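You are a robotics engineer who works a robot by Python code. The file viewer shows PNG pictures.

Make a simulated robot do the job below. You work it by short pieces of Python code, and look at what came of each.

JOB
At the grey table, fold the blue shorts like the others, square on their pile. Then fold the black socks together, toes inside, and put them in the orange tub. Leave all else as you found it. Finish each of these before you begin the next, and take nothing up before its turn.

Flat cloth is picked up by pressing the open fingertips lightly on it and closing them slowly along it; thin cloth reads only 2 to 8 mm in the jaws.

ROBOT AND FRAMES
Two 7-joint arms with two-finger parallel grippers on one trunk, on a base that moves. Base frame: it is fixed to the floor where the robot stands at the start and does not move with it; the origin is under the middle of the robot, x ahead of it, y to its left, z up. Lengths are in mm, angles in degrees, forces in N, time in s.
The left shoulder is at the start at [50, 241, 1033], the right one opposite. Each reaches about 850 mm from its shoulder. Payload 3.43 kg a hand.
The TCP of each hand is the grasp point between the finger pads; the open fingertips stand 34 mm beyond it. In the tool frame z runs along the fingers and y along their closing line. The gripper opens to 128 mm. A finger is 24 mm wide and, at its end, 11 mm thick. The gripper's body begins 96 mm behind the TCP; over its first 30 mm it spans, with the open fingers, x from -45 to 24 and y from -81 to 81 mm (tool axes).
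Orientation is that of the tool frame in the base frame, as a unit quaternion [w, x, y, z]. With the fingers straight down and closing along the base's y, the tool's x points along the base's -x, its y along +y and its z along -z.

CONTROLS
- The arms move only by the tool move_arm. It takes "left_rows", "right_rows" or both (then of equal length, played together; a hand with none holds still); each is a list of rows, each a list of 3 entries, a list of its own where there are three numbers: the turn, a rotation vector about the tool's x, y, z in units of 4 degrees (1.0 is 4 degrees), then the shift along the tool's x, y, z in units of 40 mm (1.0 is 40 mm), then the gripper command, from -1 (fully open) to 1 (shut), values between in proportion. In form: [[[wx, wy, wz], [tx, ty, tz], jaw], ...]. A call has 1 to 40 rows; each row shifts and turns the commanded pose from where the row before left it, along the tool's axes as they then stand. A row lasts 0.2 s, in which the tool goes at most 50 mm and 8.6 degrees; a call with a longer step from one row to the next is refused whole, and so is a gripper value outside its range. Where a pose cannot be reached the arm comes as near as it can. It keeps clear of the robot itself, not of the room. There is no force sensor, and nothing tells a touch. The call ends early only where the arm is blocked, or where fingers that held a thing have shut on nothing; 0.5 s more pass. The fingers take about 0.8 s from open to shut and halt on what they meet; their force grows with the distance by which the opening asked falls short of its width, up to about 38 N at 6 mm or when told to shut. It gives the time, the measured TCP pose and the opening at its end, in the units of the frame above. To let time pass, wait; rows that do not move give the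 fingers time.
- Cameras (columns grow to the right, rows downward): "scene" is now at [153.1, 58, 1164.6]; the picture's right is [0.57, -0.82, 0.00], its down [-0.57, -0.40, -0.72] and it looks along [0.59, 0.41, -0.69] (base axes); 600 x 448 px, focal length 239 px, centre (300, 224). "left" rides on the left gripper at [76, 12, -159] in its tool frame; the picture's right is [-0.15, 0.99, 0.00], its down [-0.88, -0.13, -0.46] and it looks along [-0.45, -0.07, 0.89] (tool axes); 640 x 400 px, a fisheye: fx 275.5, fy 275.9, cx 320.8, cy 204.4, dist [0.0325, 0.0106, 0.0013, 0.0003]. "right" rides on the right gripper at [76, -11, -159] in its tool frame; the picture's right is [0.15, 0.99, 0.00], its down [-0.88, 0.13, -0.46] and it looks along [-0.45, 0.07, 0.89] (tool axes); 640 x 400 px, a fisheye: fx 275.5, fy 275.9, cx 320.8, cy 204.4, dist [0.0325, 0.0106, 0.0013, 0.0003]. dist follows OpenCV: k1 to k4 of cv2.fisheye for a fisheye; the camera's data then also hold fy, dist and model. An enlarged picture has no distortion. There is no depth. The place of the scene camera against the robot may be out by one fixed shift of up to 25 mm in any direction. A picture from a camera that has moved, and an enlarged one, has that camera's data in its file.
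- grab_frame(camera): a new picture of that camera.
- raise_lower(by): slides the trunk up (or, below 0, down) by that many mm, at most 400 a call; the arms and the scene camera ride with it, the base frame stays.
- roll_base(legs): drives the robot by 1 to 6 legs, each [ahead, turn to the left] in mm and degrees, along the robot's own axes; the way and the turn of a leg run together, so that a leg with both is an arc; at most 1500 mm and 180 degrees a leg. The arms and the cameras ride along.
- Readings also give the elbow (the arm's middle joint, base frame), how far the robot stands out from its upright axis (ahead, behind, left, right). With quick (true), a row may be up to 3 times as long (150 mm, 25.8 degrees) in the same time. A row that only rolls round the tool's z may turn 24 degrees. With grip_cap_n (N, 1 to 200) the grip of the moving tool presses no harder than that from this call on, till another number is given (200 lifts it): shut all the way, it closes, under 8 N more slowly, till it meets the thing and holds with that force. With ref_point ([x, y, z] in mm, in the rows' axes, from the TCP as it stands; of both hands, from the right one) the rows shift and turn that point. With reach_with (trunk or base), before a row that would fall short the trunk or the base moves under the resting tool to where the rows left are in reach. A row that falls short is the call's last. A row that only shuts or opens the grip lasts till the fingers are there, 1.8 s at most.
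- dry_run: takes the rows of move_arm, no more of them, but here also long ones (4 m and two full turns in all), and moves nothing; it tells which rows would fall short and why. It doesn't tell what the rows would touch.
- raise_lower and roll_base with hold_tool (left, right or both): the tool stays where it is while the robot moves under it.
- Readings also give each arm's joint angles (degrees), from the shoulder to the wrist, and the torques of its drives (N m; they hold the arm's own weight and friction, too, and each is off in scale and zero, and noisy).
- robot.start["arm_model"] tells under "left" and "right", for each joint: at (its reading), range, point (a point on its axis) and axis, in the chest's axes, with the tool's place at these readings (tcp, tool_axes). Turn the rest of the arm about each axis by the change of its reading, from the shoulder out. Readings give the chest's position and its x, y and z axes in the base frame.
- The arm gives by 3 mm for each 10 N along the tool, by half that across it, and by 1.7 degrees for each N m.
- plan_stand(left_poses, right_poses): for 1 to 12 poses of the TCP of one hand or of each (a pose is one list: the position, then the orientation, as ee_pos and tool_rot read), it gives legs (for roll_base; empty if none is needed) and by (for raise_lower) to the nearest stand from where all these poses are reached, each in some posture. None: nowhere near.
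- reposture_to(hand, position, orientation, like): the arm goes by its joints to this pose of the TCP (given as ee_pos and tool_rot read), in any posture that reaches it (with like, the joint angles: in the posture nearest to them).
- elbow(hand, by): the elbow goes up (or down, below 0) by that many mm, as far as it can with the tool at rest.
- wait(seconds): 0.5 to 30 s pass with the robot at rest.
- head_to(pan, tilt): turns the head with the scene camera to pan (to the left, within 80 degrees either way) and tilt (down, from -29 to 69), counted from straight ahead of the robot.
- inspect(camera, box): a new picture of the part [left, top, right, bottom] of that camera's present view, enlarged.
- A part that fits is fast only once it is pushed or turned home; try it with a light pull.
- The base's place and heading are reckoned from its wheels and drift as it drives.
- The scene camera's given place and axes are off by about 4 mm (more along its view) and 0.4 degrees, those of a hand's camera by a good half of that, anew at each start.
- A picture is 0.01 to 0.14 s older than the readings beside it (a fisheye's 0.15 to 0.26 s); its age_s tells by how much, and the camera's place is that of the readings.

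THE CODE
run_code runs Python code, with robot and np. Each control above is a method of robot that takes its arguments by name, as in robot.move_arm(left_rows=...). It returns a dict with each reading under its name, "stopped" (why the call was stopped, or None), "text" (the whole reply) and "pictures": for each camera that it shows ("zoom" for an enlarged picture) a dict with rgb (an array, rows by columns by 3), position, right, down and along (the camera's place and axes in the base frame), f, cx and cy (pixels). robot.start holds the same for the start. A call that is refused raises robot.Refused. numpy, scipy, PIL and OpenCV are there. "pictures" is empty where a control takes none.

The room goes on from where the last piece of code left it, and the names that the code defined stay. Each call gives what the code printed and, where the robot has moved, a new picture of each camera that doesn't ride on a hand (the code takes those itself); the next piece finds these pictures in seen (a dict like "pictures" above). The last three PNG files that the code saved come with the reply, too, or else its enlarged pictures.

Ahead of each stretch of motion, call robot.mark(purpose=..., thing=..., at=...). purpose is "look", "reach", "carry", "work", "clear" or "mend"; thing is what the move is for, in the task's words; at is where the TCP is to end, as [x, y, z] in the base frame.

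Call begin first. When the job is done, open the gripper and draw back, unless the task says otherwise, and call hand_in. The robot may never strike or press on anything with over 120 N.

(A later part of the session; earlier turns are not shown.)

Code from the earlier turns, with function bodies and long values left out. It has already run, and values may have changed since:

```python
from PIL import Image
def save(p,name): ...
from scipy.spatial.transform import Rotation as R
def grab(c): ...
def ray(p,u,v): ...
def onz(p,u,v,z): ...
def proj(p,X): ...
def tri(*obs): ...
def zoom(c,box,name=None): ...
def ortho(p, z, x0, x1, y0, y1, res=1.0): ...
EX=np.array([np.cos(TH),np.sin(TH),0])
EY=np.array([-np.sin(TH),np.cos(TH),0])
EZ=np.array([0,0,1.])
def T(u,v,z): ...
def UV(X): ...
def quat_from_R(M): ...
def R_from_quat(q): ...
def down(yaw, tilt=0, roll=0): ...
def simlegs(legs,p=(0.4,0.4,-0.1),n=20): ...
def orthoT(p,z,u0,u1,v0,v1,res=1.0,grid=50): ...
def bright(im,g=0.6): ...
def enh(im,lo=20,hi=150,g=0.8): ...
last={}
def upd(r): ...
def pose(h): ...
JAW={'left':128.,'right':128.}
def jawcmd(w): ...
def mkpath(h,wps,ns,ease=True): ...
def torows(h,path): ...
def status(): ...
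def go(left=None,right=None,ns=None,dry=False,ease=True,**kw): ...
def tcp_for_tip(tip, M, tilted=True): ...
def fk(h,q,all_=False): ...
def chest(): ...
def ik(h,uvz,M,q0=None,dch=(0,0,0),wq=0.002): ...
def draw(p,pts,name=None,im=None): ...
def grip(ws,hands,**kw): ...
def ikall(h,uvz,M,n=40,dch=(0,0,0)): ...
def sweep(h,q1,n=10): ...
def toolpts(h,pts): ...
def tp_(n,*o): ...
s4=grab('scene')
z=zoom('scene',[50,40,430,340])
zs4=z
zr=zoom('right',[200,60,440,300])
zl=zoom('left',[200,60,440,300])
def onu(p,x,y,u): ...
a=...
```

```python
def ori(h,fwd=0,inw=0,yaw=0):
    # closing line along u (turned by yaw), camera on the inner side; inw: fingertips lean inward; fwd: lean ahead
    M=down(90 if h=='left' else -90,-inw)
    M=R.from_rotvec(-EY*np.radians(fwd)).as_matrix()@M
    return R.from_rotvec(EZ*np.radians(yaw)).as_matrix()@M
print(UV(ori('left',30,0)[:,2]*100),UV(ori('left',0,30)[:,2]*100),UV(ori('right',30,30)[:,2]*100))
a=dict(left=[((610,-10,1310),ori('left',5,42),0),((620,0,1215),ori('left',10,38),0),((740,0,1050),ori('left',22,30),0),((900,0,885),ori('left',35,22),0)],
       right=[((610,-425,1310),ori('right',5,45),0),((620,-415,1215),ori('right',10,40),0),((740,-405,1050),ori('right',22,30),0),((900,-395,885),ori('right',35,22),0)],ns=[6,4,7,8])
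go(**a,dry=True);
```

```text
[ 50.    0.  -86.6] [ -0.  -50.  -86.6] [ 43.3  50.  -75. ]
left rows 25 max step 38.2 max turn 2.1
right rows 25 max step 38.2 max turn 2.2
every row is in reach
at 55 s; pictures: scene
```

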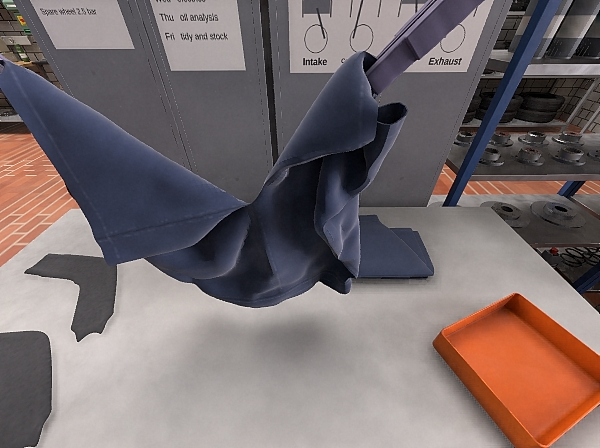

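```python
robot.mark(purpose="work",thing="blue shorts",at=list(T(900,0,885)))
go(**a)
s5=grab('scene'); z=zoom('scene',[40,180,400,448]); draw(z,[],'z1.png')
```

```text
left rows 25 max step 38.2 max turn 2.1
right rows 25 max step 38.2 max turn 2.2
left err [ 0.9 -0.4  2.1] 0.6
right err [0.1 0.5 1.3] 0.3
left uvz [900.9  -0.4 887.1] tip [919.  -13.1 861.3] w 3.1 q [76, 48, -98, 51, -52, 40, -116] elb [ 492.7   78.2 1168. ]
right uvz [ 900.1 -394.5  886.3] tip [ 918.2 -381.7  860.5] w 4.2 q [91, 11, -127, 65, -97, 20, -27] elb [ 588.2 -663.5 1218. ]
t 60.4 chest [ 229.7 -382.  1223.2] stopped None
at 60 s; pictures: scene, z1.png
```

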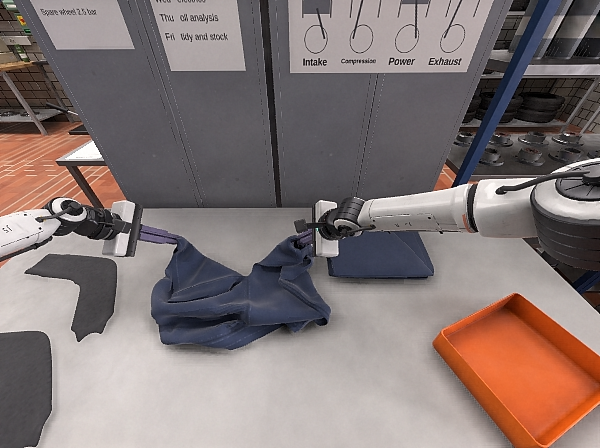

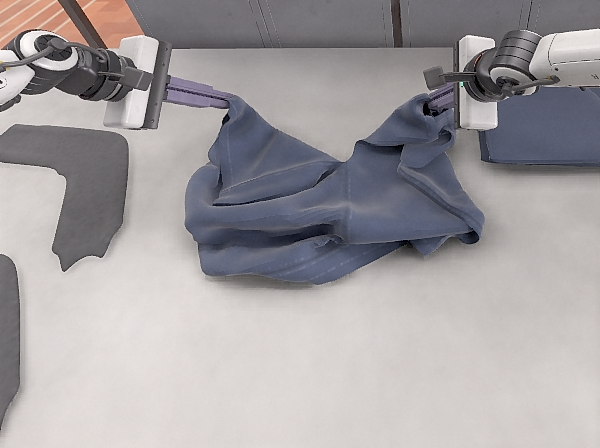

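```python
za=zoom('scene',[140,260,260,360]); zb_=zoom('scene',[235,255,345,345])
Image.fromarray(np.hstack([enh(za['rgb'],10,170),enh(zb_['rgb'],10,170)])).save('z1.png')
zr=zoom('right',[100,0,440,300]); zl=zoom('left',[200,0,560,300])
Image.fromarray(np.hstack([bright(zl['rgb'],.7),bright(zr['rgb'],.7)])).save('h.png')
Image.fromarray(bright(orthoT(z,810,520,980,-520,100,0.7))).save('o.png')
```

```text
at 60 s; pictures: z1.png, h.png, o.png
```

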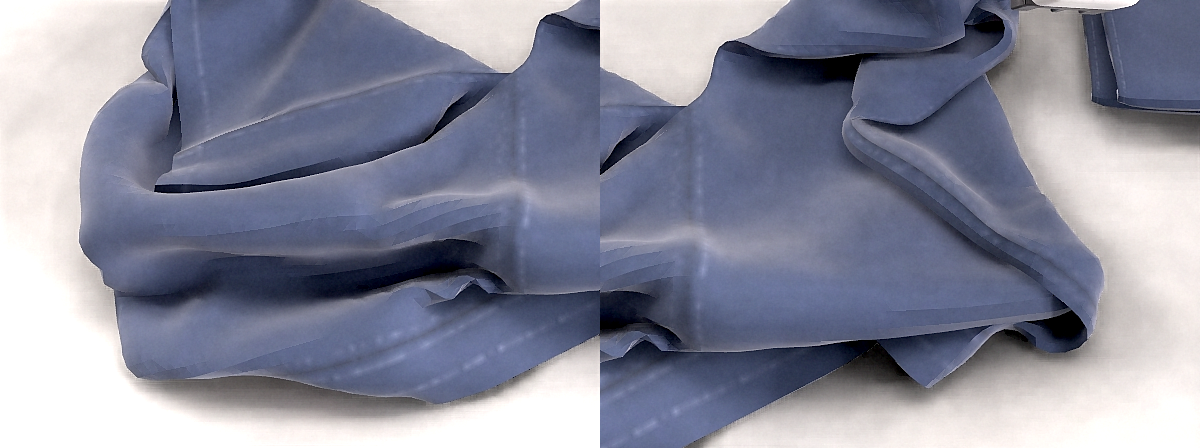

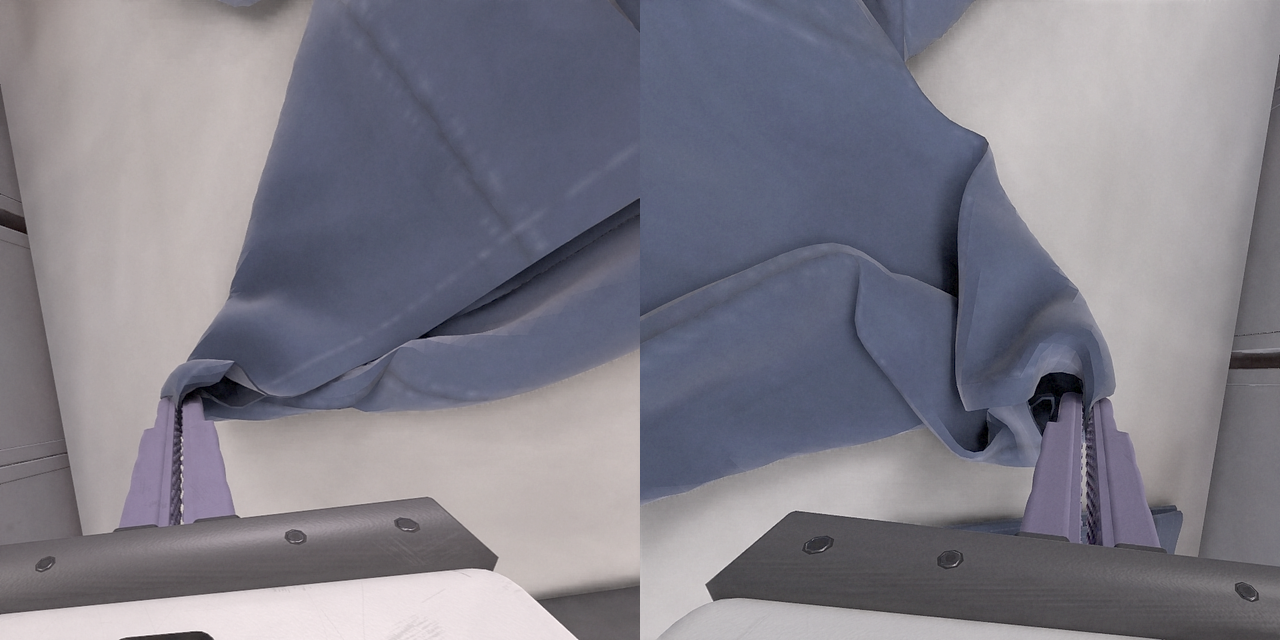

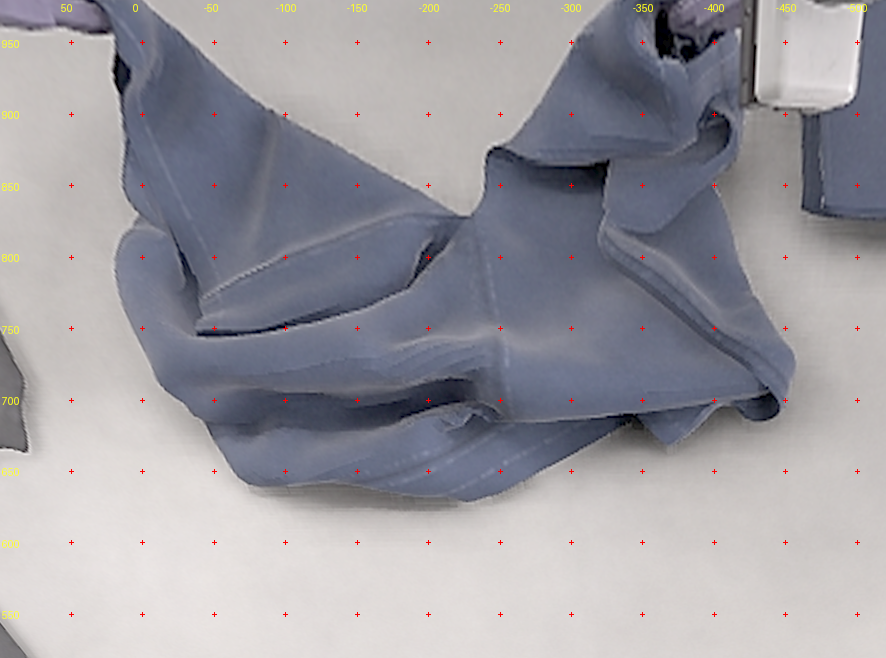

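```python
a=dict(left=[((1030,-20,895),ori('left',58,0),0)],right=[((1030,-385,895),ori('right',58,5),0)],ns=[10])
r=go(**a,dry=True)
if 'every row' in r['text']:
    robot.mark(purpose="work",thing="blue shorts",at=list(T(1030,-20,895)))
    go(**a)
    z=zoom('scene',[100,190,380,380]); draw(z,[],'z1.png')
```

```text
left rows 10 max step 19.4 max turn 3.2
right rows 10 max step 19.3 max turn 2.9
right hand would fall short: row 8, 9, 10 (row 8: the arm is stretched; short by 5.0 mm and 1.0 degrees; the last pose is in reach with the trunk moved by -50.0 mm; with reach_with the robot looks for a place from which the rows are in reach)
at 60 s; pictures: scene
```

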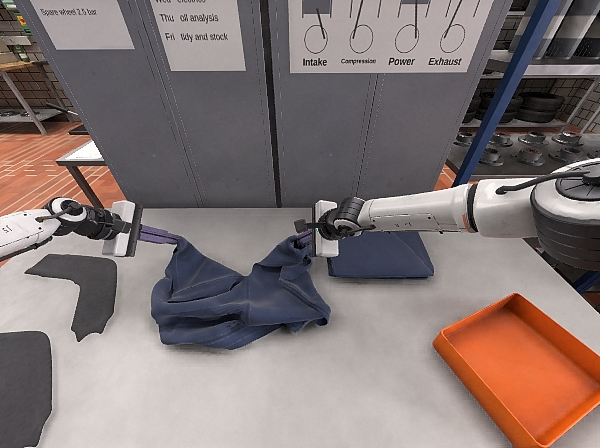

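```python
a=dict(left=[((1030,-25,905),ori('left',60,-3),0)],right=[((1028,-395,905),ori('right',60,14),0)],ns=[10])
r=go(**a,dry=True)
if 'every row' in r['text']:
    robot.mark(purpose="work",thing="blue shorts",at=list(T(1030,-25,905)))
    go(**a)
    z=zoom('scene',[100,190,380,380]); draw(z,[],'z1.png')
```

```text
left rows 10 max step 19.6 max turn 3.5
right rows 10 max step 19.1 max turn 2.6
every row is in reach
left rows 10 max step 19.6 max turn 3.5
right rows 10 max step 19.1 max turn 2.6
left err [ 0.4  0.5 -0.5] 0.2
right err [0.  0.5 0. ] 0.3
left uvz [1030.4  -24.5  904.5] tip [1059.8  -22.7  887.5] w 3.1 q [67, 28, -79, 36, -140, 17, -49] elb [ 541.1  -14.3 1113. ]
right uvz [1028.  -394.5  905. ] tip [1056.6 -386.3  888.4] w 4.2 q [74, -10, -122, 15, -113, 10, -31] elb [ 567.8 -551.2 1128. ]
t 63.8 chest [ 229.9 -382.  1222.9] stopped None
at 64 s; pictures: scene, z1.png
```

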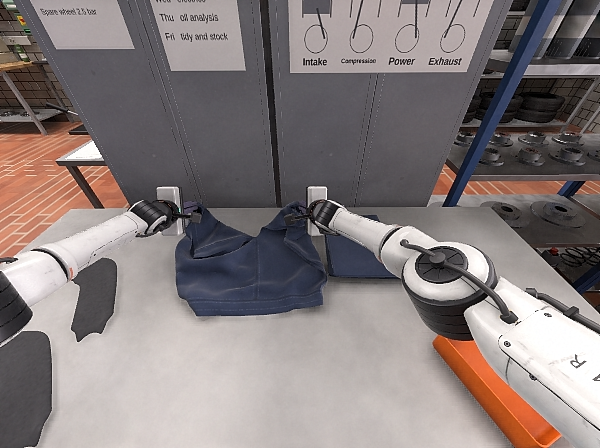

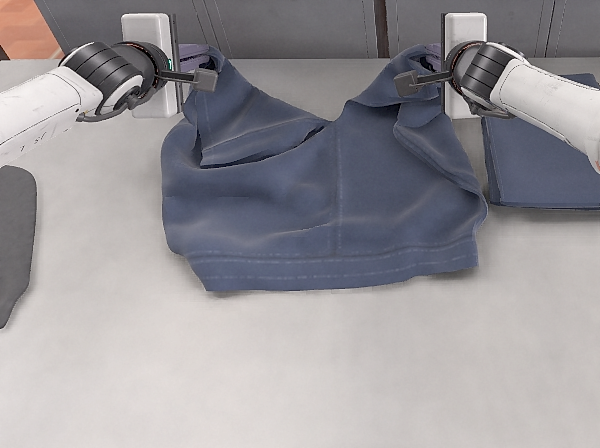

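```python
zw=z
za=zoom('scene',[165,265,255,335]); zb_=zoom('scene',[260,260,350,330])
Image.fromarray(np.hstack([enh(za['rgb'],10,170),enh(zb_['rgb'],10,170)])).save('z1.png')
Image.fromarray(bright(orthoT(zw,806,620,1000,-520,60,0.6))).save('o.png')
```

```text
at 64 s; pictures: z1.png, o.png
```

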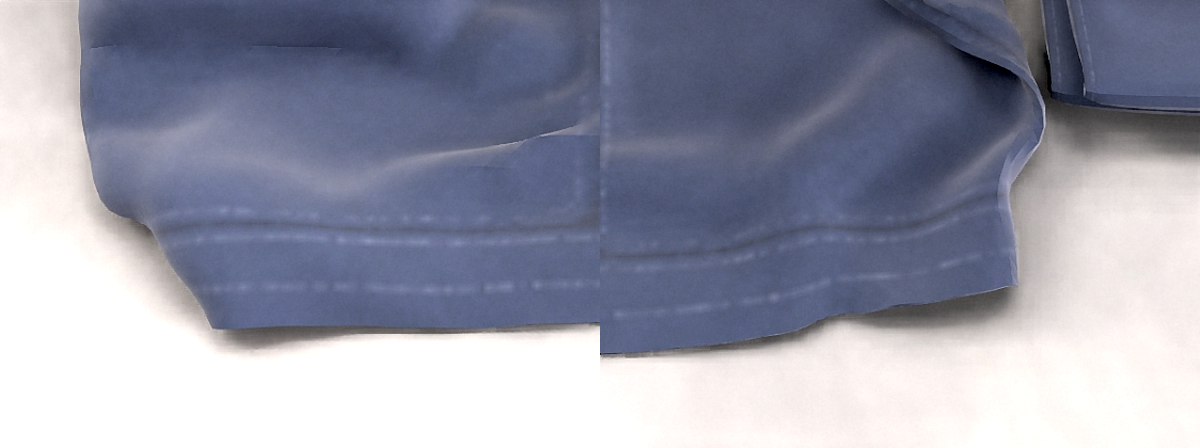

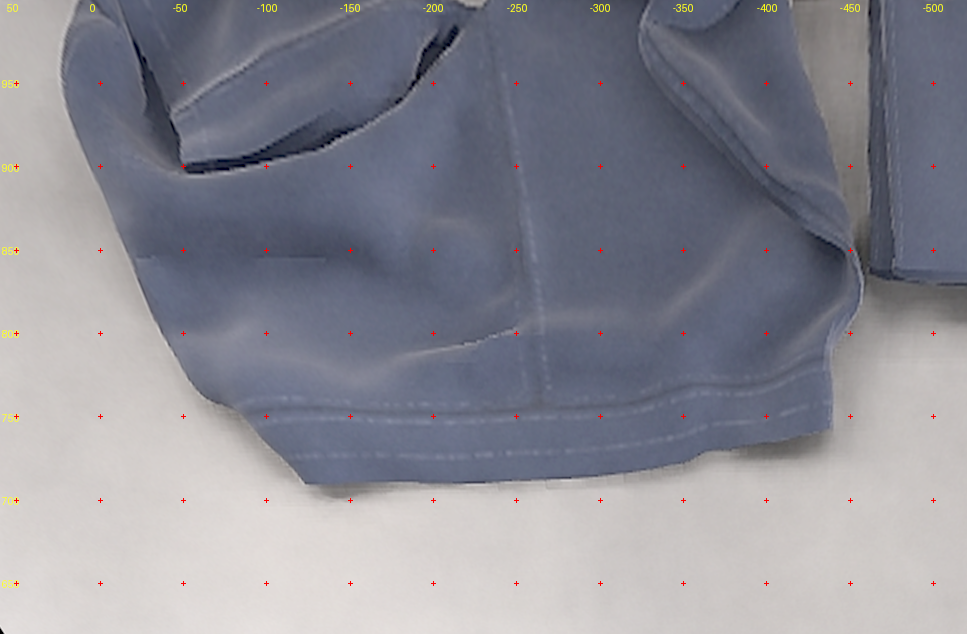

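```python
robot.mark(purpose="reach",thing="blue shorts waistband",at=list(T(728,-148,836)))
MLw=ori('left',0,8,0); MRw=ori('right',0,8,8)
a=dict(left=[((1026,-25,906),ori('left',60,-3),40),((960,-35,950),ori('left',48,0),56),((790,-110,960),ori('left',15,5),56),((727,-138,905),MLw,56)],
       right=[((1024,-395,906),ori('right',60,14),40),((960,-400,950),ori('right',48,14),56),((795,-420,960),ori('right',15,10),56),((750,-428,905),MRw,56)],ns=[4,4,6,5])
r=go(**a,dry=True)
if 'every row' in r['text']:
    go(**a)
    zr=zoom('right',[190,40,450,290]); zl=zoom('left',[190,40,450,290])
    Image.fromarray(np.hstack([bright(orthoT(zl,806,660,860,-260,-40,0.4,20)),bright(orthoT(zr,808,660,860,-510,-290,0.4,20))])).save('o.png')
    Image.fromarray(np.hstack([bright(zl['rgb'],.7),bright(zr['rgb'],.7)])).save('h.png')
```

```text
left rows 19 max step 36.2 max turn 5.6
right rows 19 max step 33.2 max turn 5.5
every row is in reach
left rows 19 max step 36.2 max turn 5.6
right rows 19 max step 33.2 max turn 5.5
left err [-0.2  0.1 -0.2] 0.2
right err [-0.3  0.2 -0.6] 0.4
left uvz [ 726.8 -137.9  904.8] tip [ 726.7 -142.6  871.1] w 55.6 q [76, 49, -85, 91, -93, 79, -49] elb [ 491.2   80.  1171. ]
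right uvz [ 749.7 -427.8  904.4] tip [ 749.3 -423.1  870.7] w 56.3 q [93, 16, -112, 76, -76, 65, -42] elb [ 583.5 -689.6 1234. ]
t 68.4 chest [ 229.8 -382.1 1224. ] stopped None
at 68 s; pictures: scene, o.png, h.png
```

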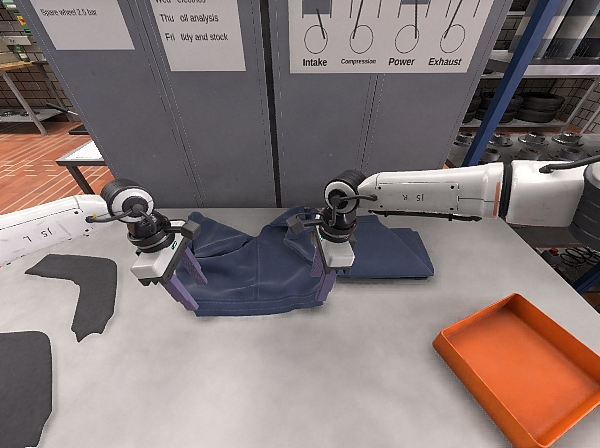

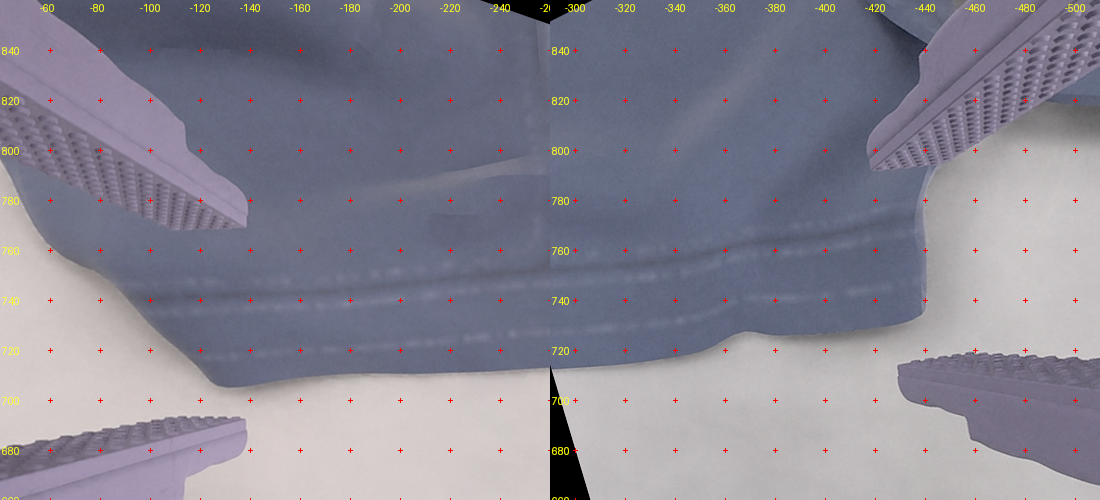

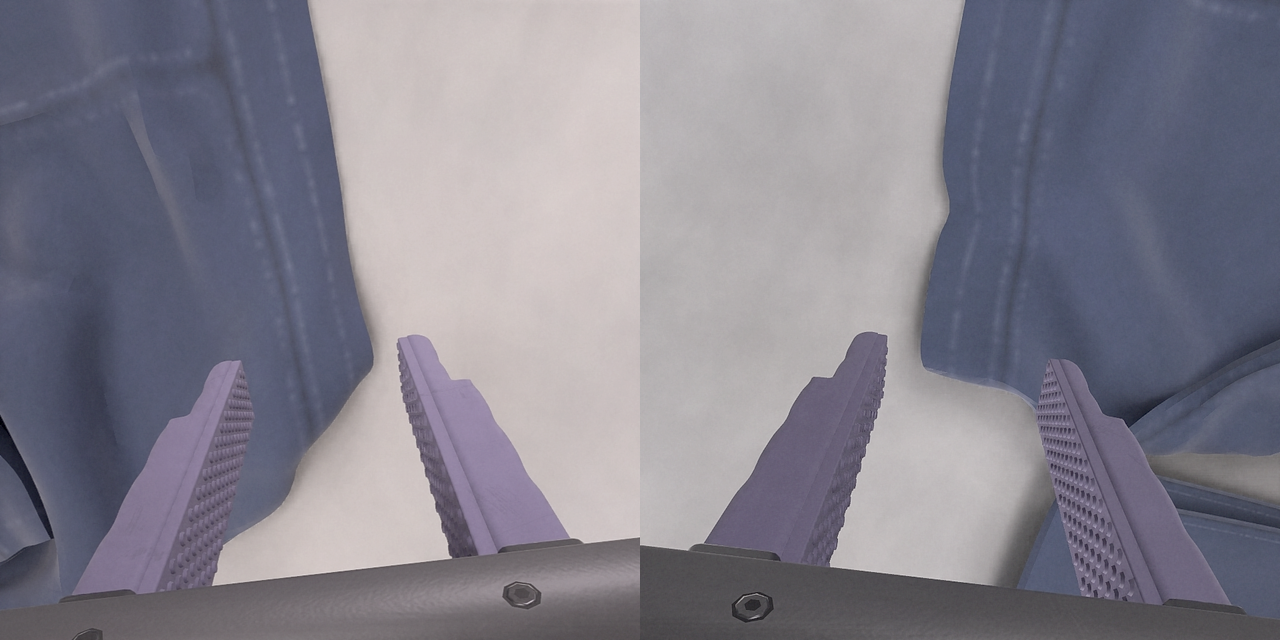

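```python
MLw=ori('left',0,3,3); MRw=ori('right',0,3,5)
gL=tcp_for_tip((726,-153,800),MLw); gR=tcp_for_tip((747,-418,800),MRw)
go(left=[(gL+[0,0,12],MLw,56),(gL,MLw,56)],right=[(gR+[0,0,12],MRw,56),(gR,MRw,56)],ns=[3,2])
CMD={'left':gL,'right':gR}
def rel(left=None,right=None,**kw):
    # steps given as (world uvz shift, width) from the commanded pose, no turning
    a={}
    for h,st in(('left',left),('right',right)):
        if st is None: continue
        p,M=pose(h)
        a[h+'_rows']=[[[0,0,0],[float(x) for x in M.T@T(*d)/40],jawcmd(w)] for d,w in st]
    r=upd(robot.move_arm(**a,**kw))
    for h,st in(('left',left),('right',right)):
        if st is not None: JAW[h]=st[-1][1]
    if r['stopped']: print(r['text'])
    status(); return r
def sweepclose(d,w0=56,n=9):
    # the gripper follows later than the arm: shift starts one row after the jaws
    ws=np.linspace(w0,0,n+1)[1:].tolist()+[0,0]
    ds=[np.zeros(3)]+[np.array(d,float)/n]*n+[np.zeros(3)]
    return list(zip(ds,ws))
rel(left=sweepclose((20,0,0)),right=sweepclose((20,0,0)))
zr=zoom('right',[220,90,420,290]); zl=zoom('left',[220,90,420,290])
Image.fromarray(np.hstack([bright(zl['rgb'],.7),bright(zr['rgb'],.7)])).save('h.png')
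```

```text
left rows 5 max step 26.9 max turn 2.0
right rows 5 max step 26.2 max turn 1.9
left err [0.4 0.1 2.5] 0.5
right err [ 0.2 -0.2  2.1] 0.3
left uvz [ 726.3 -151.1  837.1] tip [ 726.7 -152.9  803.1] w 55.6 q [71, 43, -89, 87, -102, 74, -42] elb [ 506.6   54.9 1145. ]
right uvz [ 747.4 -420.   836.7] tip [ 747.2 -418.   802.8] w 56.0 q [88, 9, -117, 68, -79, 61, -38] elb [ 588.9 -651.6 1202. ]
t 69.6 chest [ 229.1 -382.1 1224.8] stopped None
left uvz [ 745.3 -151.2  837.1] tip [ 745.4 -152.9  803.1] w 6.3 q [71, 40, -89, 81, -101, 75, -45] elb [ 516.3   42.  1143. ]
right uvz [ 766.4 -419.3  837.2] tip [ 766.  -417.5  803.3] w 5.9 q [86, 6, -116, 61, -78, 63, -43] elb [ 589.  -638.7 1194. ]
t 72.4 chest [ 228.7 -382.1 1224.6] stopped None
at 72 s; pictures: scene, h.png
```

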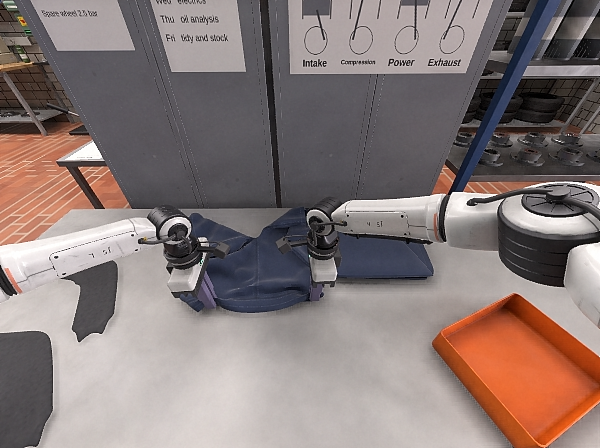

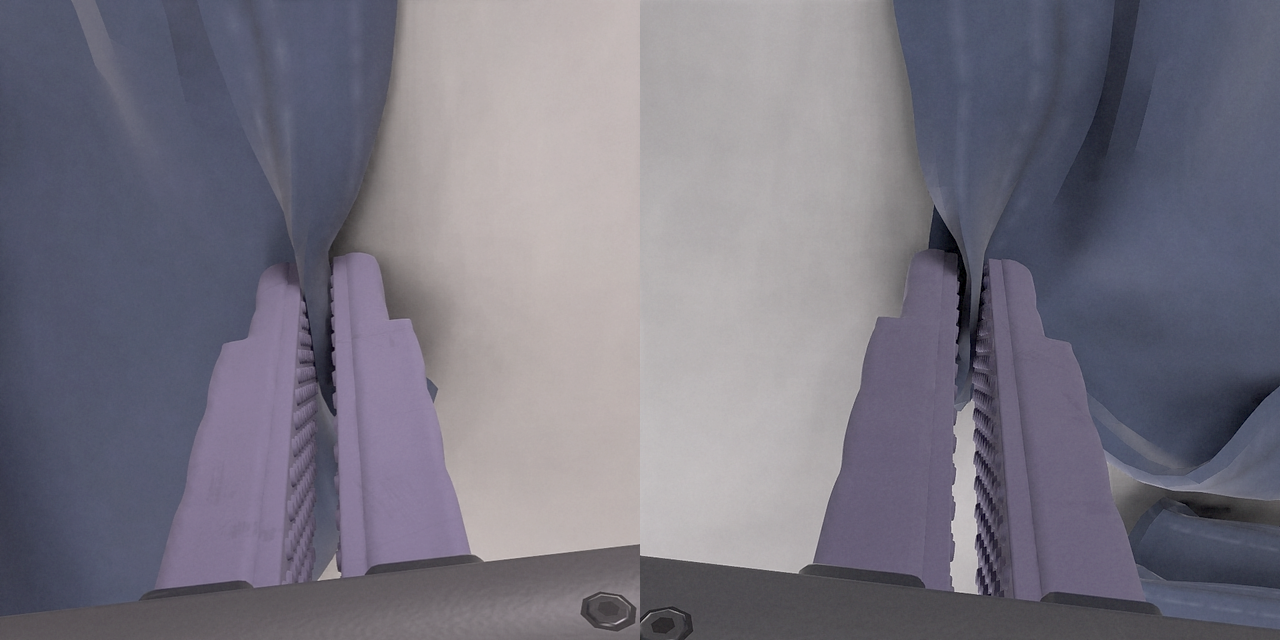

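```python
def oz(z,y):
    z=T(*z); z/=np.linalg.norm(z); y=T(*y); y-=z*(y@z); y/=np.linalg.norm(y)
    return np.stack([np.cross(y,z),y,z],1)
def tipwp(tip,M,w=0): return (UV(T(*tip)-34*M[:,2]),M,w)
def both(c,ang,z,half=132):
    d=np.array([np.cos(np.radians(ang)),np.sin(np.radians(ang))])*half
    return (c[0]+d[0],c[1]+d[1],z),(c[0]-d[0],c[1]-d[1],z)
l1,r1=both((780,-270),88,930); l2,r2=both((760,-200),68,1150); l3,r3=both((720,-90),30,1290); l4,r4=both((700,-10),0,1295)
a=dict(left=[tipwp(l1,ori('left',10,10,0)),tipwp(l2,ori('left',35,10,-20)),tipwp(l3,oz((.7,-.4,-.6),(-.5,.87,0))),tipwp(l4,oz((.62,-.52,-.58),(0,1,0)))],
       right=[tipwp(r1,ori('right',5,15,0)),tipwp(r2,ori('right',10,45,-15)),tipwp(r3,oz((.35,.85,-.4),(.5,-.6,-.6))),tipwp(r4,oz((.15,.95,-.25),(0,-.25,-.95)))],ns=[6,8,8,7])
go(**a,dry=True)
def trace(h,wps,ns):
    q=np.array(last[h+'_joint angles'])
    path=mkpath(h,wps,ns); idx=np.cumsum(ns)-1
    for i,(p,M,w) in enumerate(path):
        q,e,el=ik(h,UV(p),M,q)
        if i in idx or e>1: print(h,i,q,e,el,'wrist',UV(p-236*M[:,2]),'cam',UV(p+M@[76,0,-159]))
trace('left',a['left'],a['ns']);trace('right',a['right'],a['ns'])
```

```text
left rows 29 max step 30.7 max turn 7.0
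right rows 29 max step 33.4 max turn 7.6
left hand would fall short: row 29 (row 29: joint 7 at its end (1 is at the shoulder); short by 0.0 mm and 3.0 degrees; another posture of the arm reaches the last pose; with reach_with the robot looks for a place from which the rows are in reach)
left 5 [ 80  49 -81  89 -95  77 -52] 0.0 [ 492.2   81.4 1189.4] wrist [ 738.4  -91.2 1191.9] cam [ 749.3 -179.4 1130.2]
left 13 [ 92  63 -66  91 -83  80 -85] 0.0 [ 433.5  127.8 1238.6] wrist [ 682.2   18.6 1367.8] cam [ 685.8  -76.6 1316.5]
left 21 [  99   65  -58   82  -82   78 -144] 0.0 [ 421.1  132.9 1258. ] wrist [ 646.3   83.5 1451.2] cam [ 645.4   21.5 1362.5]
left 26 [  85   56  -30   74  -90   92 -169] 2.0 [ 459.5  111.3 1224.8] wrist [ 657.7  121.2 1451.9] cam [ 653.6   74.4 1354.4]
left 27 [  83   56  -28   76  -90   92 -169] 17.2 [ 458.   112.4 1221.1] wrist [ 660.7  126.7 1452.1] cam [ 656.5   83.2 1353.1]
left 28 [  82   57  -28   79  -90   92 -169] 32.0 [ 456.2  113.6 1218.7] wrist [ 663.9  131.  1452.3] cam [ 659.9   90.8 1351.9]
right 5 [  98   19 -109   78  -74   60  -36] 0.0 [ 576.9 -705.3 1260.3] wrist [ 752.7 -471.8 1189.8] cam [ 757.4 -378.5 1135.3]
right 13 [115  34 -98 109 -77  44  -2] 0.0 [ 524.1 -779.9 1334.6] wrist [ 629.1 -498.2 1338. ] cam [ 657.2 -393.8 1337.3]
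right 21 [ 131   15  -94  112 -104   29  105] 0.0 [ 510.6 -684.5 1422.8] wrist [ 511.4 -384.9 1397.7] cam [ 596.3 -320.4 1416.1]
right 28 [ 112   -7  -84   91 -115   25  137] 0.0 [ 560.7 -566.3 1343.7] wrist [ 527.2 -268.1 1362.9] cam [ 614.  -205.6 1346.5]
at 72 s; pictures: scene
```

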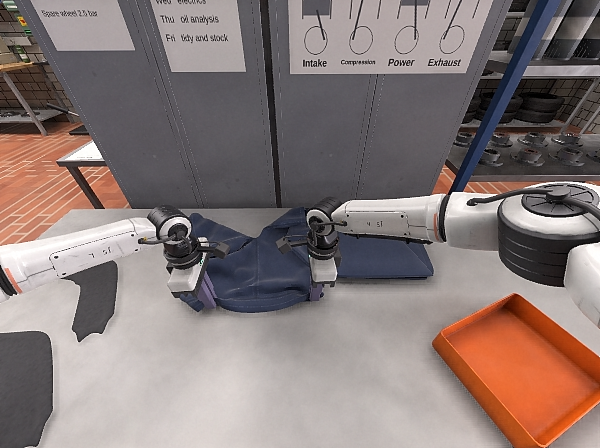

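```python
l1,r1=both((785,-275),90,930); l2,r2=both((780,-220),72,1150); l3,r3=both((745,-130),45,1305)
a=dict(left=[tipwp(l1,ori('left',10,10,0)),tipwp(l2,ori('left',35,10,-15)),tipwp(l3,oz((.72,-.38,-.58),(-.7,.7,0)))],
       right=[tipwp(r1,ori('right',5,15,0)),tipwp(r2,ori('right',10,42,-12)),tipwp(r3,oz((.3,.85,-.42),(.65,-.45,-.5)))],ns=[6,8,8])
r=go(**a,dry=True); trace('left',a['left'],a['ns']);trace('right',a['right'],a['ns'])
if 'every row' in r['text']:
    robot.mark(purpose="work",thing="blue shorts",at=list(T(*a['left'][-1][0])))
    go(**a)
    zr=zoom('right',[100,0,540,300]); zl=zoom('left',[100,0,540,300])
    Image.fromarray(np.hstack([bright(zl['rgb'],.7),bright(zr['rgb'],.7)])).save('h.png')
```

```text
left rows 22 max step 29.9 max turn 5.4
right rows 22 max step 33.9 max turn 6.6
every row is in reach
left 5 [ 80  49 -81  89 -95  77 -52] 0.0 [ 494.4   79.1 1189.2] wrist [ 738.8  -96.1 1191.9] cam [ 749.7 -184.3 1130.2]
left 13 [ 93  60 -68  92 -88  79 -76] 0.0 [ 445.8  120.1 1240.9] wrist [ 685.6   -9.7 1367.8] cam [ 697.5 -104.2 1316.5]
left 21 [ 101   63  -59   83  -84   77 -123] 0.0 [ 426.   129.4 1264.2] wrist [ 643.9   66.  1461.7] cam [ 649.7  -12.9 1387.9]
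right 5 [  97   19 -108   76  -74   61  -38] 0.0 [ 577.6 -704.4 1256.8] wrist [ 762.3 -476.9 1189.8] cam [ 767.  -383.5 1135.3]
right 13 [112  34 -95 100 -70  51 -16] 0.0 [ 528.8 -780.5 1322.3] wrist [ 667.6 -515.  1347.6] cam [ 691.1 -409.6 1341.3]
right 21 [131  27 -98 109 -70  26  55] 0.0 [ 497.1 -745.6 1409.4] wrist [ 570.2 -454.1 1419. ] cam [ 643.6 -378.3 1442.7]
left rows 22 max step 29.9 max turn 5.4
right rows 22 max step 33.9 max turn 6.6
left err [ 0.3  2.2 -2.9] 0.4
right err [ 0.4  0.2 -3.3] 0.2
left uvz [ 814.1  -21.6 1321.8] tip [ 838.6  -34.7 1302.2] w 6.3 q [102, 64, -61, 83, -82, 76, -124] elb [ 423.2  132.  1264. ]
right uvz [ 641.8 -252.2 1316.1] tip [ 652.  -223.1 1301.7] w 3.1 q [131, 27, -99, 109, -69, 25, 54] elb [ 496.7 -744.9 1409. ]
t 77.3 chest [ 230.3 -382.  1222.8] stopped None
at 77 s; pictures: scene, h.png
```

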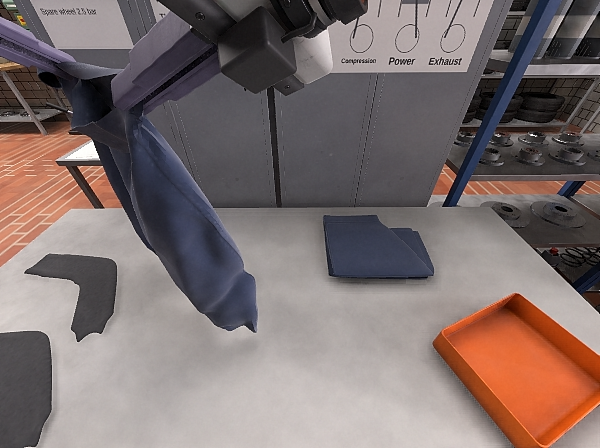

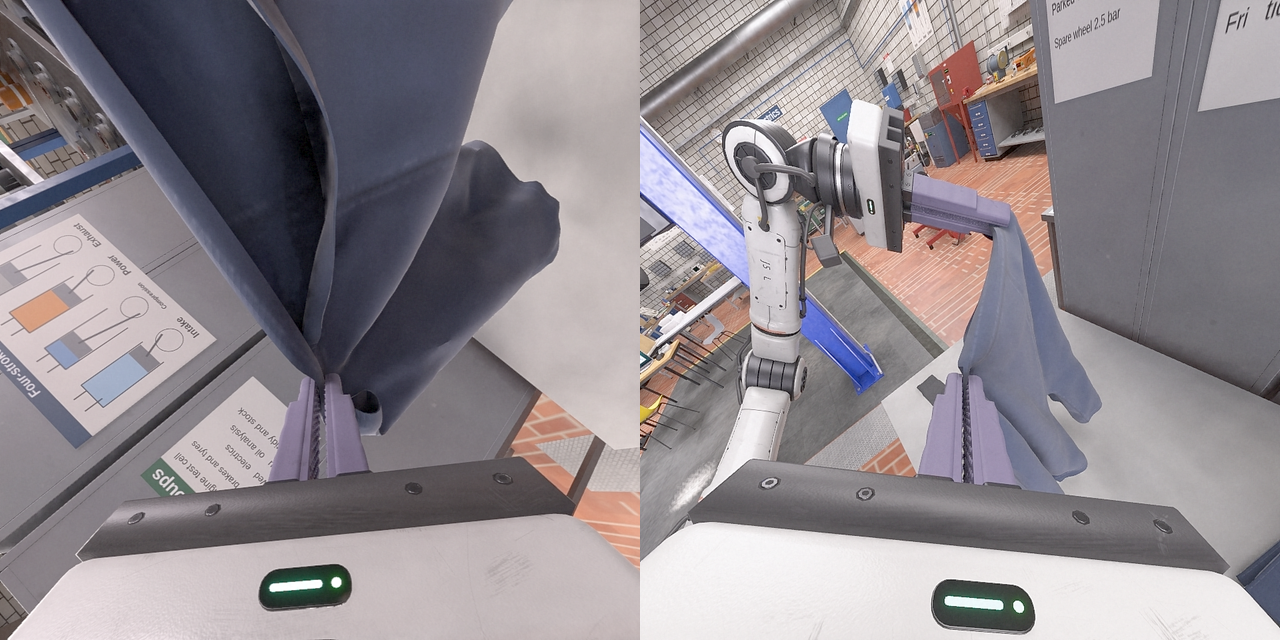

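```python
z=zoom('scene',[0,20,400,350]); draw(z,[],'z1.png')
zr2=zoom('right',[320,60,480,290]); Image.fromarray(bright(zr2['rgb'],.7)).save('z2.png')
l4,r4=both((715,5),3,1280); l5,r5=both((715,-10),0,1210); l6,r6=both((715,-190),0,1000); l7,r7=both((715,-415),0,835)
a=dict(left=[tipwp(l4,oz((.66,-.45,-.6),(-.5,.87,0))),tipwp(l5,oz((.6,-.4,-.7),(-.35,.9,0))),tipwp(l6,oz((.5,-.25,-.83),(-.1,1,0))),tipwp(l7,oz((.45,-.1,-.88),(0,1,0)))],
       right=[tipwp(r4,oz((.15,.93,-.33),(.1,-.33,-.93))),tipwp(r5,oz((.12,.9,-.42),(0,-.42,-.9))),tipwp(r6,oz((.05,.75,-.65),(0,-.65,-.75))),tipwp(r7,oz((0,.55,-.83),(0,-.83,-.55)))],ns=[9,4,10,12])
r=go(**a,dry=True); trace('left',a['left'],a['ns']);trace('right',a['right'],a['ns'])
```

```text
left rows 35 max step 31.3 max turn 2.3
right rows 35 max step 37.9 max turn 4.8
every row is in reach
left 8 [ 101   63  -61   70  -76   80 -153] 0.0 [ 428.5  129.2 1260.9] wrist [ 668.4  133.5 1442.2] cam [ 662.3   66.1 1357.8]
left 12 [  96   64  -65   77  -79   77 -154] 0.0 [ 427.6  131.3 1247.7] wrist [ 685.8   97.5 1398.1] cam [ 670.8   43.1 1305.7]
left 22 [  83   50  -81   97 -107   63 -129] 0.0 [ 493.9   83.1 1200.6] wrist [ 712.1 -122.5 1223.9] cam [ 684.9 -148.4 1122.5]
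left 34 [  73    5  -92   67 -128   64 -110] 0.0 [ 576.3 -132.5 1131.2] wrist [ 724.7 -387.8 1074.2] cam [ 691.9 -395.6  971.4]
right 8 [ 138  -12 -107   85  -53    3   96] 0.0 [ 487.5 -540.5 1439.8] wrist [ 542.6 -253.5 1369.3] cam [ 628.9 -189.9 1354.7]
right 12 [ 133  -13 -111   87  -53    3   97] 0.0 [ 502.6 -533.1 1421.1] wrist [ 550.6 -252.9 1323.4] cam [ 635.3 -191.9 1294.9]
right 22 [ 127   -2 -133  113  -61   -8   89] 0.0 [ 537.5 -596.7 1396.1] wrist [ 569.4 -393.8 1176.6] cam [ 649.2 -338.6 1128.7]
right 34 [ 102   34 -138  118  -92   16   76] 0.0 [ 543.8 -784.4 1260.9] wrist [ 583.  -564.1 1060.1] cam [ 659.  -521.6  995.9]
at 82 s; pictures: scene, z1.png, z2.png
```

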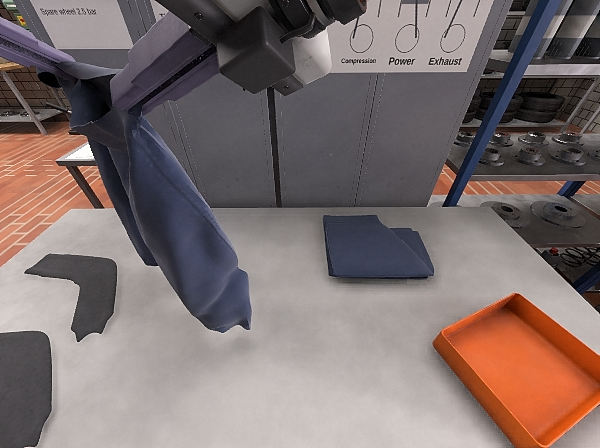

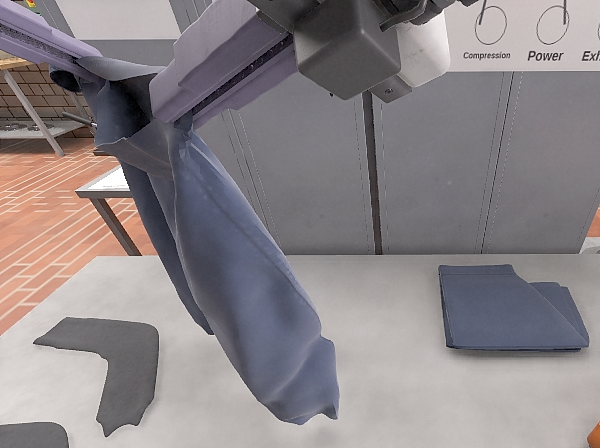

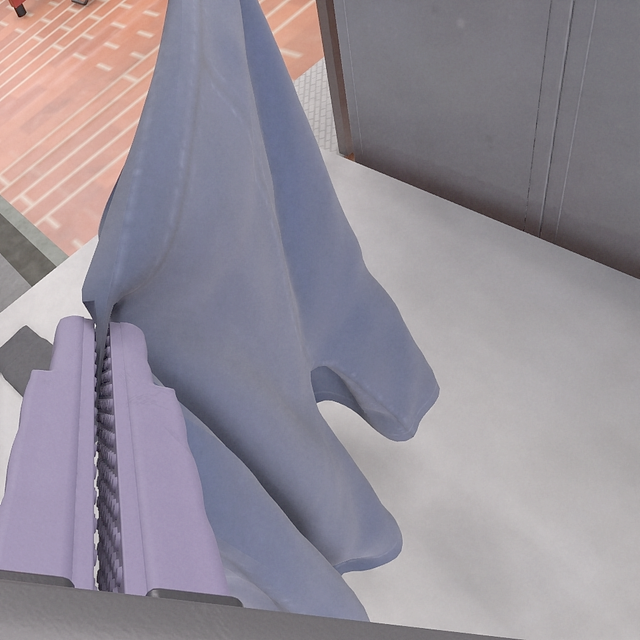

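```python
l4,r4=both((715,12),2,1290); l5,r5=both((715,-10),0,1225); l6,r6=both((715,-190),0,1060); l7,r7=both((715,-422),0,828)
a=dict(left=[tipwp(l4,oz((.66,-.45,-.6),(-.5,.87,0))),tipwp(l5,oz((.6,-.4,-.7),(-.35,.9,0))),tipwp(l6,oz((.5,-.25,-.83),(-.1,1,0))),tipwp(l7,oz((.45,-.05,-.88),(0,1,0)))],
       right=[tipwp(r4,oz((.15,.93,-.33),(.1,-.33,-.93))),tipwp(r5,oz((.12,.9,-.42),(0,-.42,-.9))),tipwp(r6,oz((.05,.75,-.65),(0,-.65,-.75))),tipwp(r7,oz((0,.55,-.83),(0,-.83,-.55)))],ns=[12,6,9,13])
r=go(**a,dry=True)
if 'every row' in r['text']:
    robot.mark(purpose="work",thing="blue shorts",at=list(T(*a['left'][-1][0])))
    go(**a)
    zr=zoom('right',[100,0,540,300]); zl=zoom('left',[100,0,540,300])
    Image.fromarray(np.hstack([bright(zl['rgb'],.7),bright(zr['rgb'],.7)])).save('h.png')
    s6=grab('scene'); Image.fromarray(bright(orthoT(s6,806,400,1100,-520,160,0.9))).save('o.png')
```

```text
left rows 40 max step 33.9 max turn 1.9
right rows 40 max step 32.6 max turn 3.6
every row is in reach
left rows 40 max step 33.9 max turn 1.9
right rows 40 max step 32.6 max turn 3.6
left err [ 2.4  1.3 -0.7] 0.2
right err [ 1.6 -0.8 -0.2] 0.6
left uvz [ 834.  -419.   857.5] tip [ 849.4 -420.6  827.3] w 5.9 q [72, 1, -93, 62, -129, 66, -110] elb [ 574.1 -155.7 1129. ]
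right uvz [ 584.6 -441.6  856.1] tip [ 584.9 -422.9  827.7] w 3.1 q [65, 49, -96, 118, -104, 45, 67] elb [ 479.6 -843.1 1131. ]
t 94.6 chest [ 229.9 -382.1 1223.3] stopped None
at 95 s; pictures: scene, h.png, o.png
```

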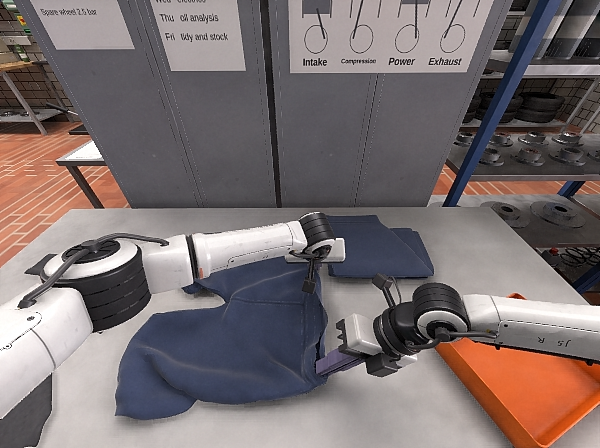

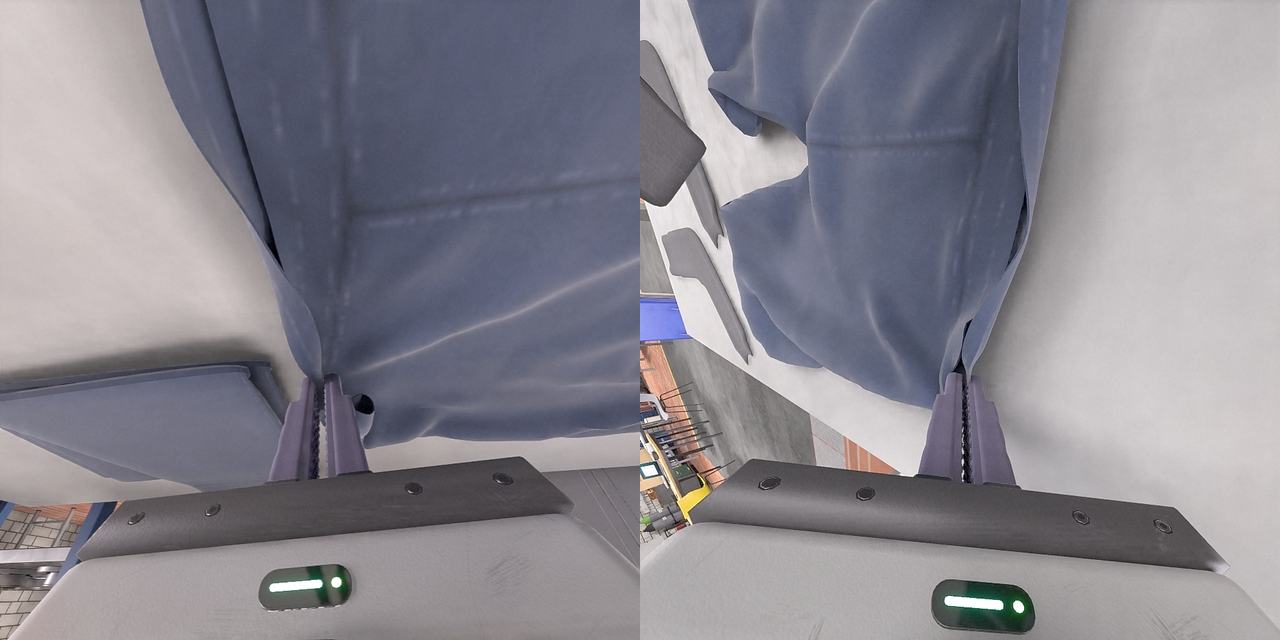

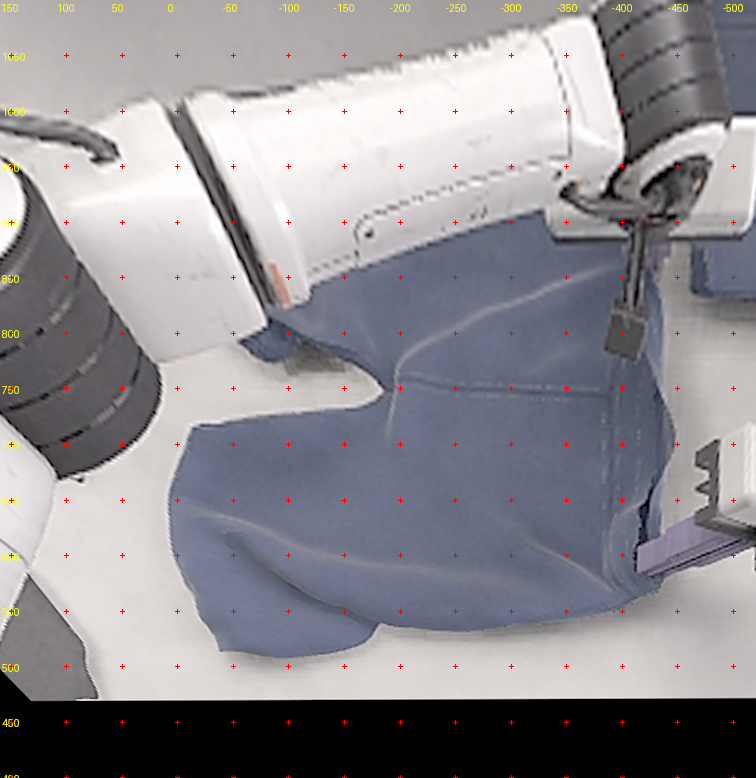

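```python
zr=zoom('right',[120,0,330,160]); zl=zoom('left',[330,60,640,330])
Image.fromarray(np.hstack([bright(zl['rgb'],.7),bright(zr['rgb'],.7)])).save('h.png')
Image.fromarray(np.hstack([bright(orthoT(zl,808,700,1100,-460,100,0.9)),bright(orthoT(zr,808,700,1100,-460,100,0.9))])).save('o.png')
```

```text
at 95 s; pictures: h.png, o.png
```

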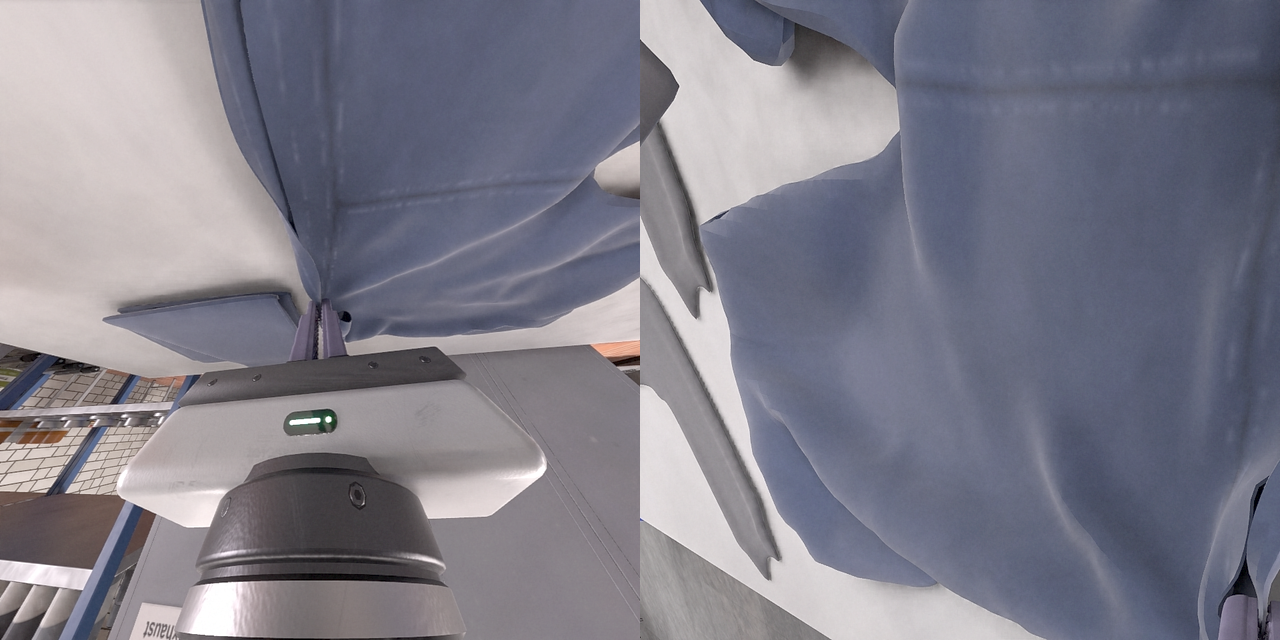

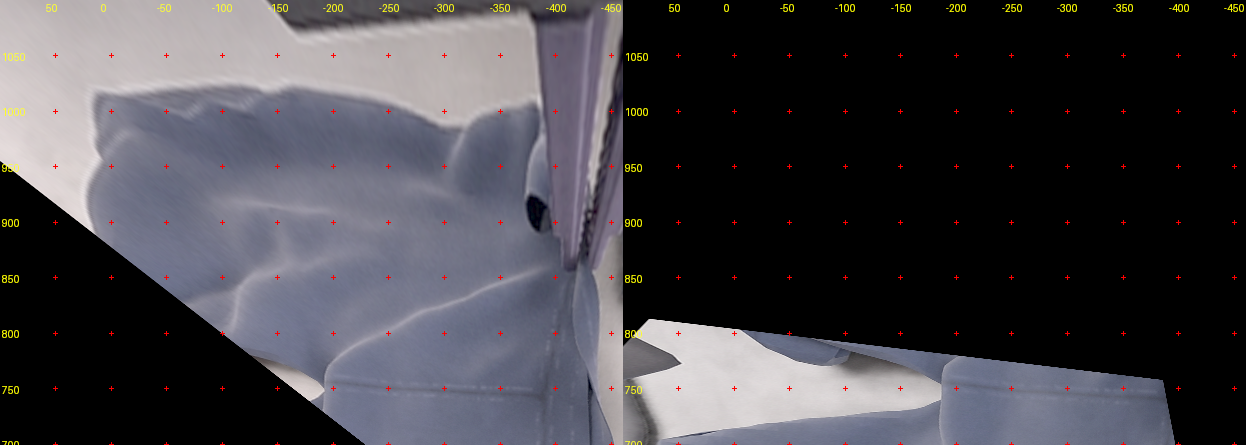

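```python
robot.mark(purpose="reach",thing="blue shorts hem",at=list(T(760,20,1000)))
ML0=pose('left')[1]; MR0=pose('right')[1]
a=dict(left=[tipwp((849,-424,828),ML0,44),tipwp((835,-420,900),ML0,56),tipwp((790,-200,965),ori('left',12,5,-40),56),tipwp((760,20,965),ori('left',0,0,0),56)],
       right=[tipwp((585,-426,828),MR0,44),tipwp((585,-460,885),MR0,56),tipwp((575,-470,925),ori('right',0,20,-40),56),tipwp((570,-460,925),ori('right',0,10,0),56)],ns=[4,4,7,7])
r=go(**a,dry=True)
if 'every row' in r['text']:
    go(**a)
    L6=grab('left'); zl=zoom('left',[60,0,600,290]); R6=grab('right')
    Image.fromarray(np.vstack([bright(L6['rgb'],.7),bright(R6['rgb'],.7)])).save('h.png')
    zs6=zoom('scene',[80,200,400,440]); Image.fromarray(bright(orthoT(zs6,806,460,1100,-520,160,0.8))).save('o.png')
```

```text
left rows 22 max step 43.4 max turn 8.1
right rows 22 max step 22.1 max turn 8.3
every row is in reach
left rows 22 max step 43.4 max turn 8.1
right rows 22 max step 22.1 max turn 8.3
left err [-0.4 -0.3  0.2] 0.2
right err [-1.1  0.4  0.7] 0.5
left uvz [759.6  19.7 999.2] tip [759.7  19.6 965.2] w 56.3 q [79, 54, -71, 76, -99, 98, -70] elb [ 472.6   99.9 1194. ]
right uvz [ 568.9 -465.5  959.2] tip [ 568.9 -459.6  925.7] w 56.0 q [91, 39, -98, 126, -93, 74, -4] elb [ 533.7 -803.2 1224. ]
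t 100.2 chest [ 229.6 -382.  1224.4] stopped None
at 100 s; pictures: scene, h.png, o.png
```

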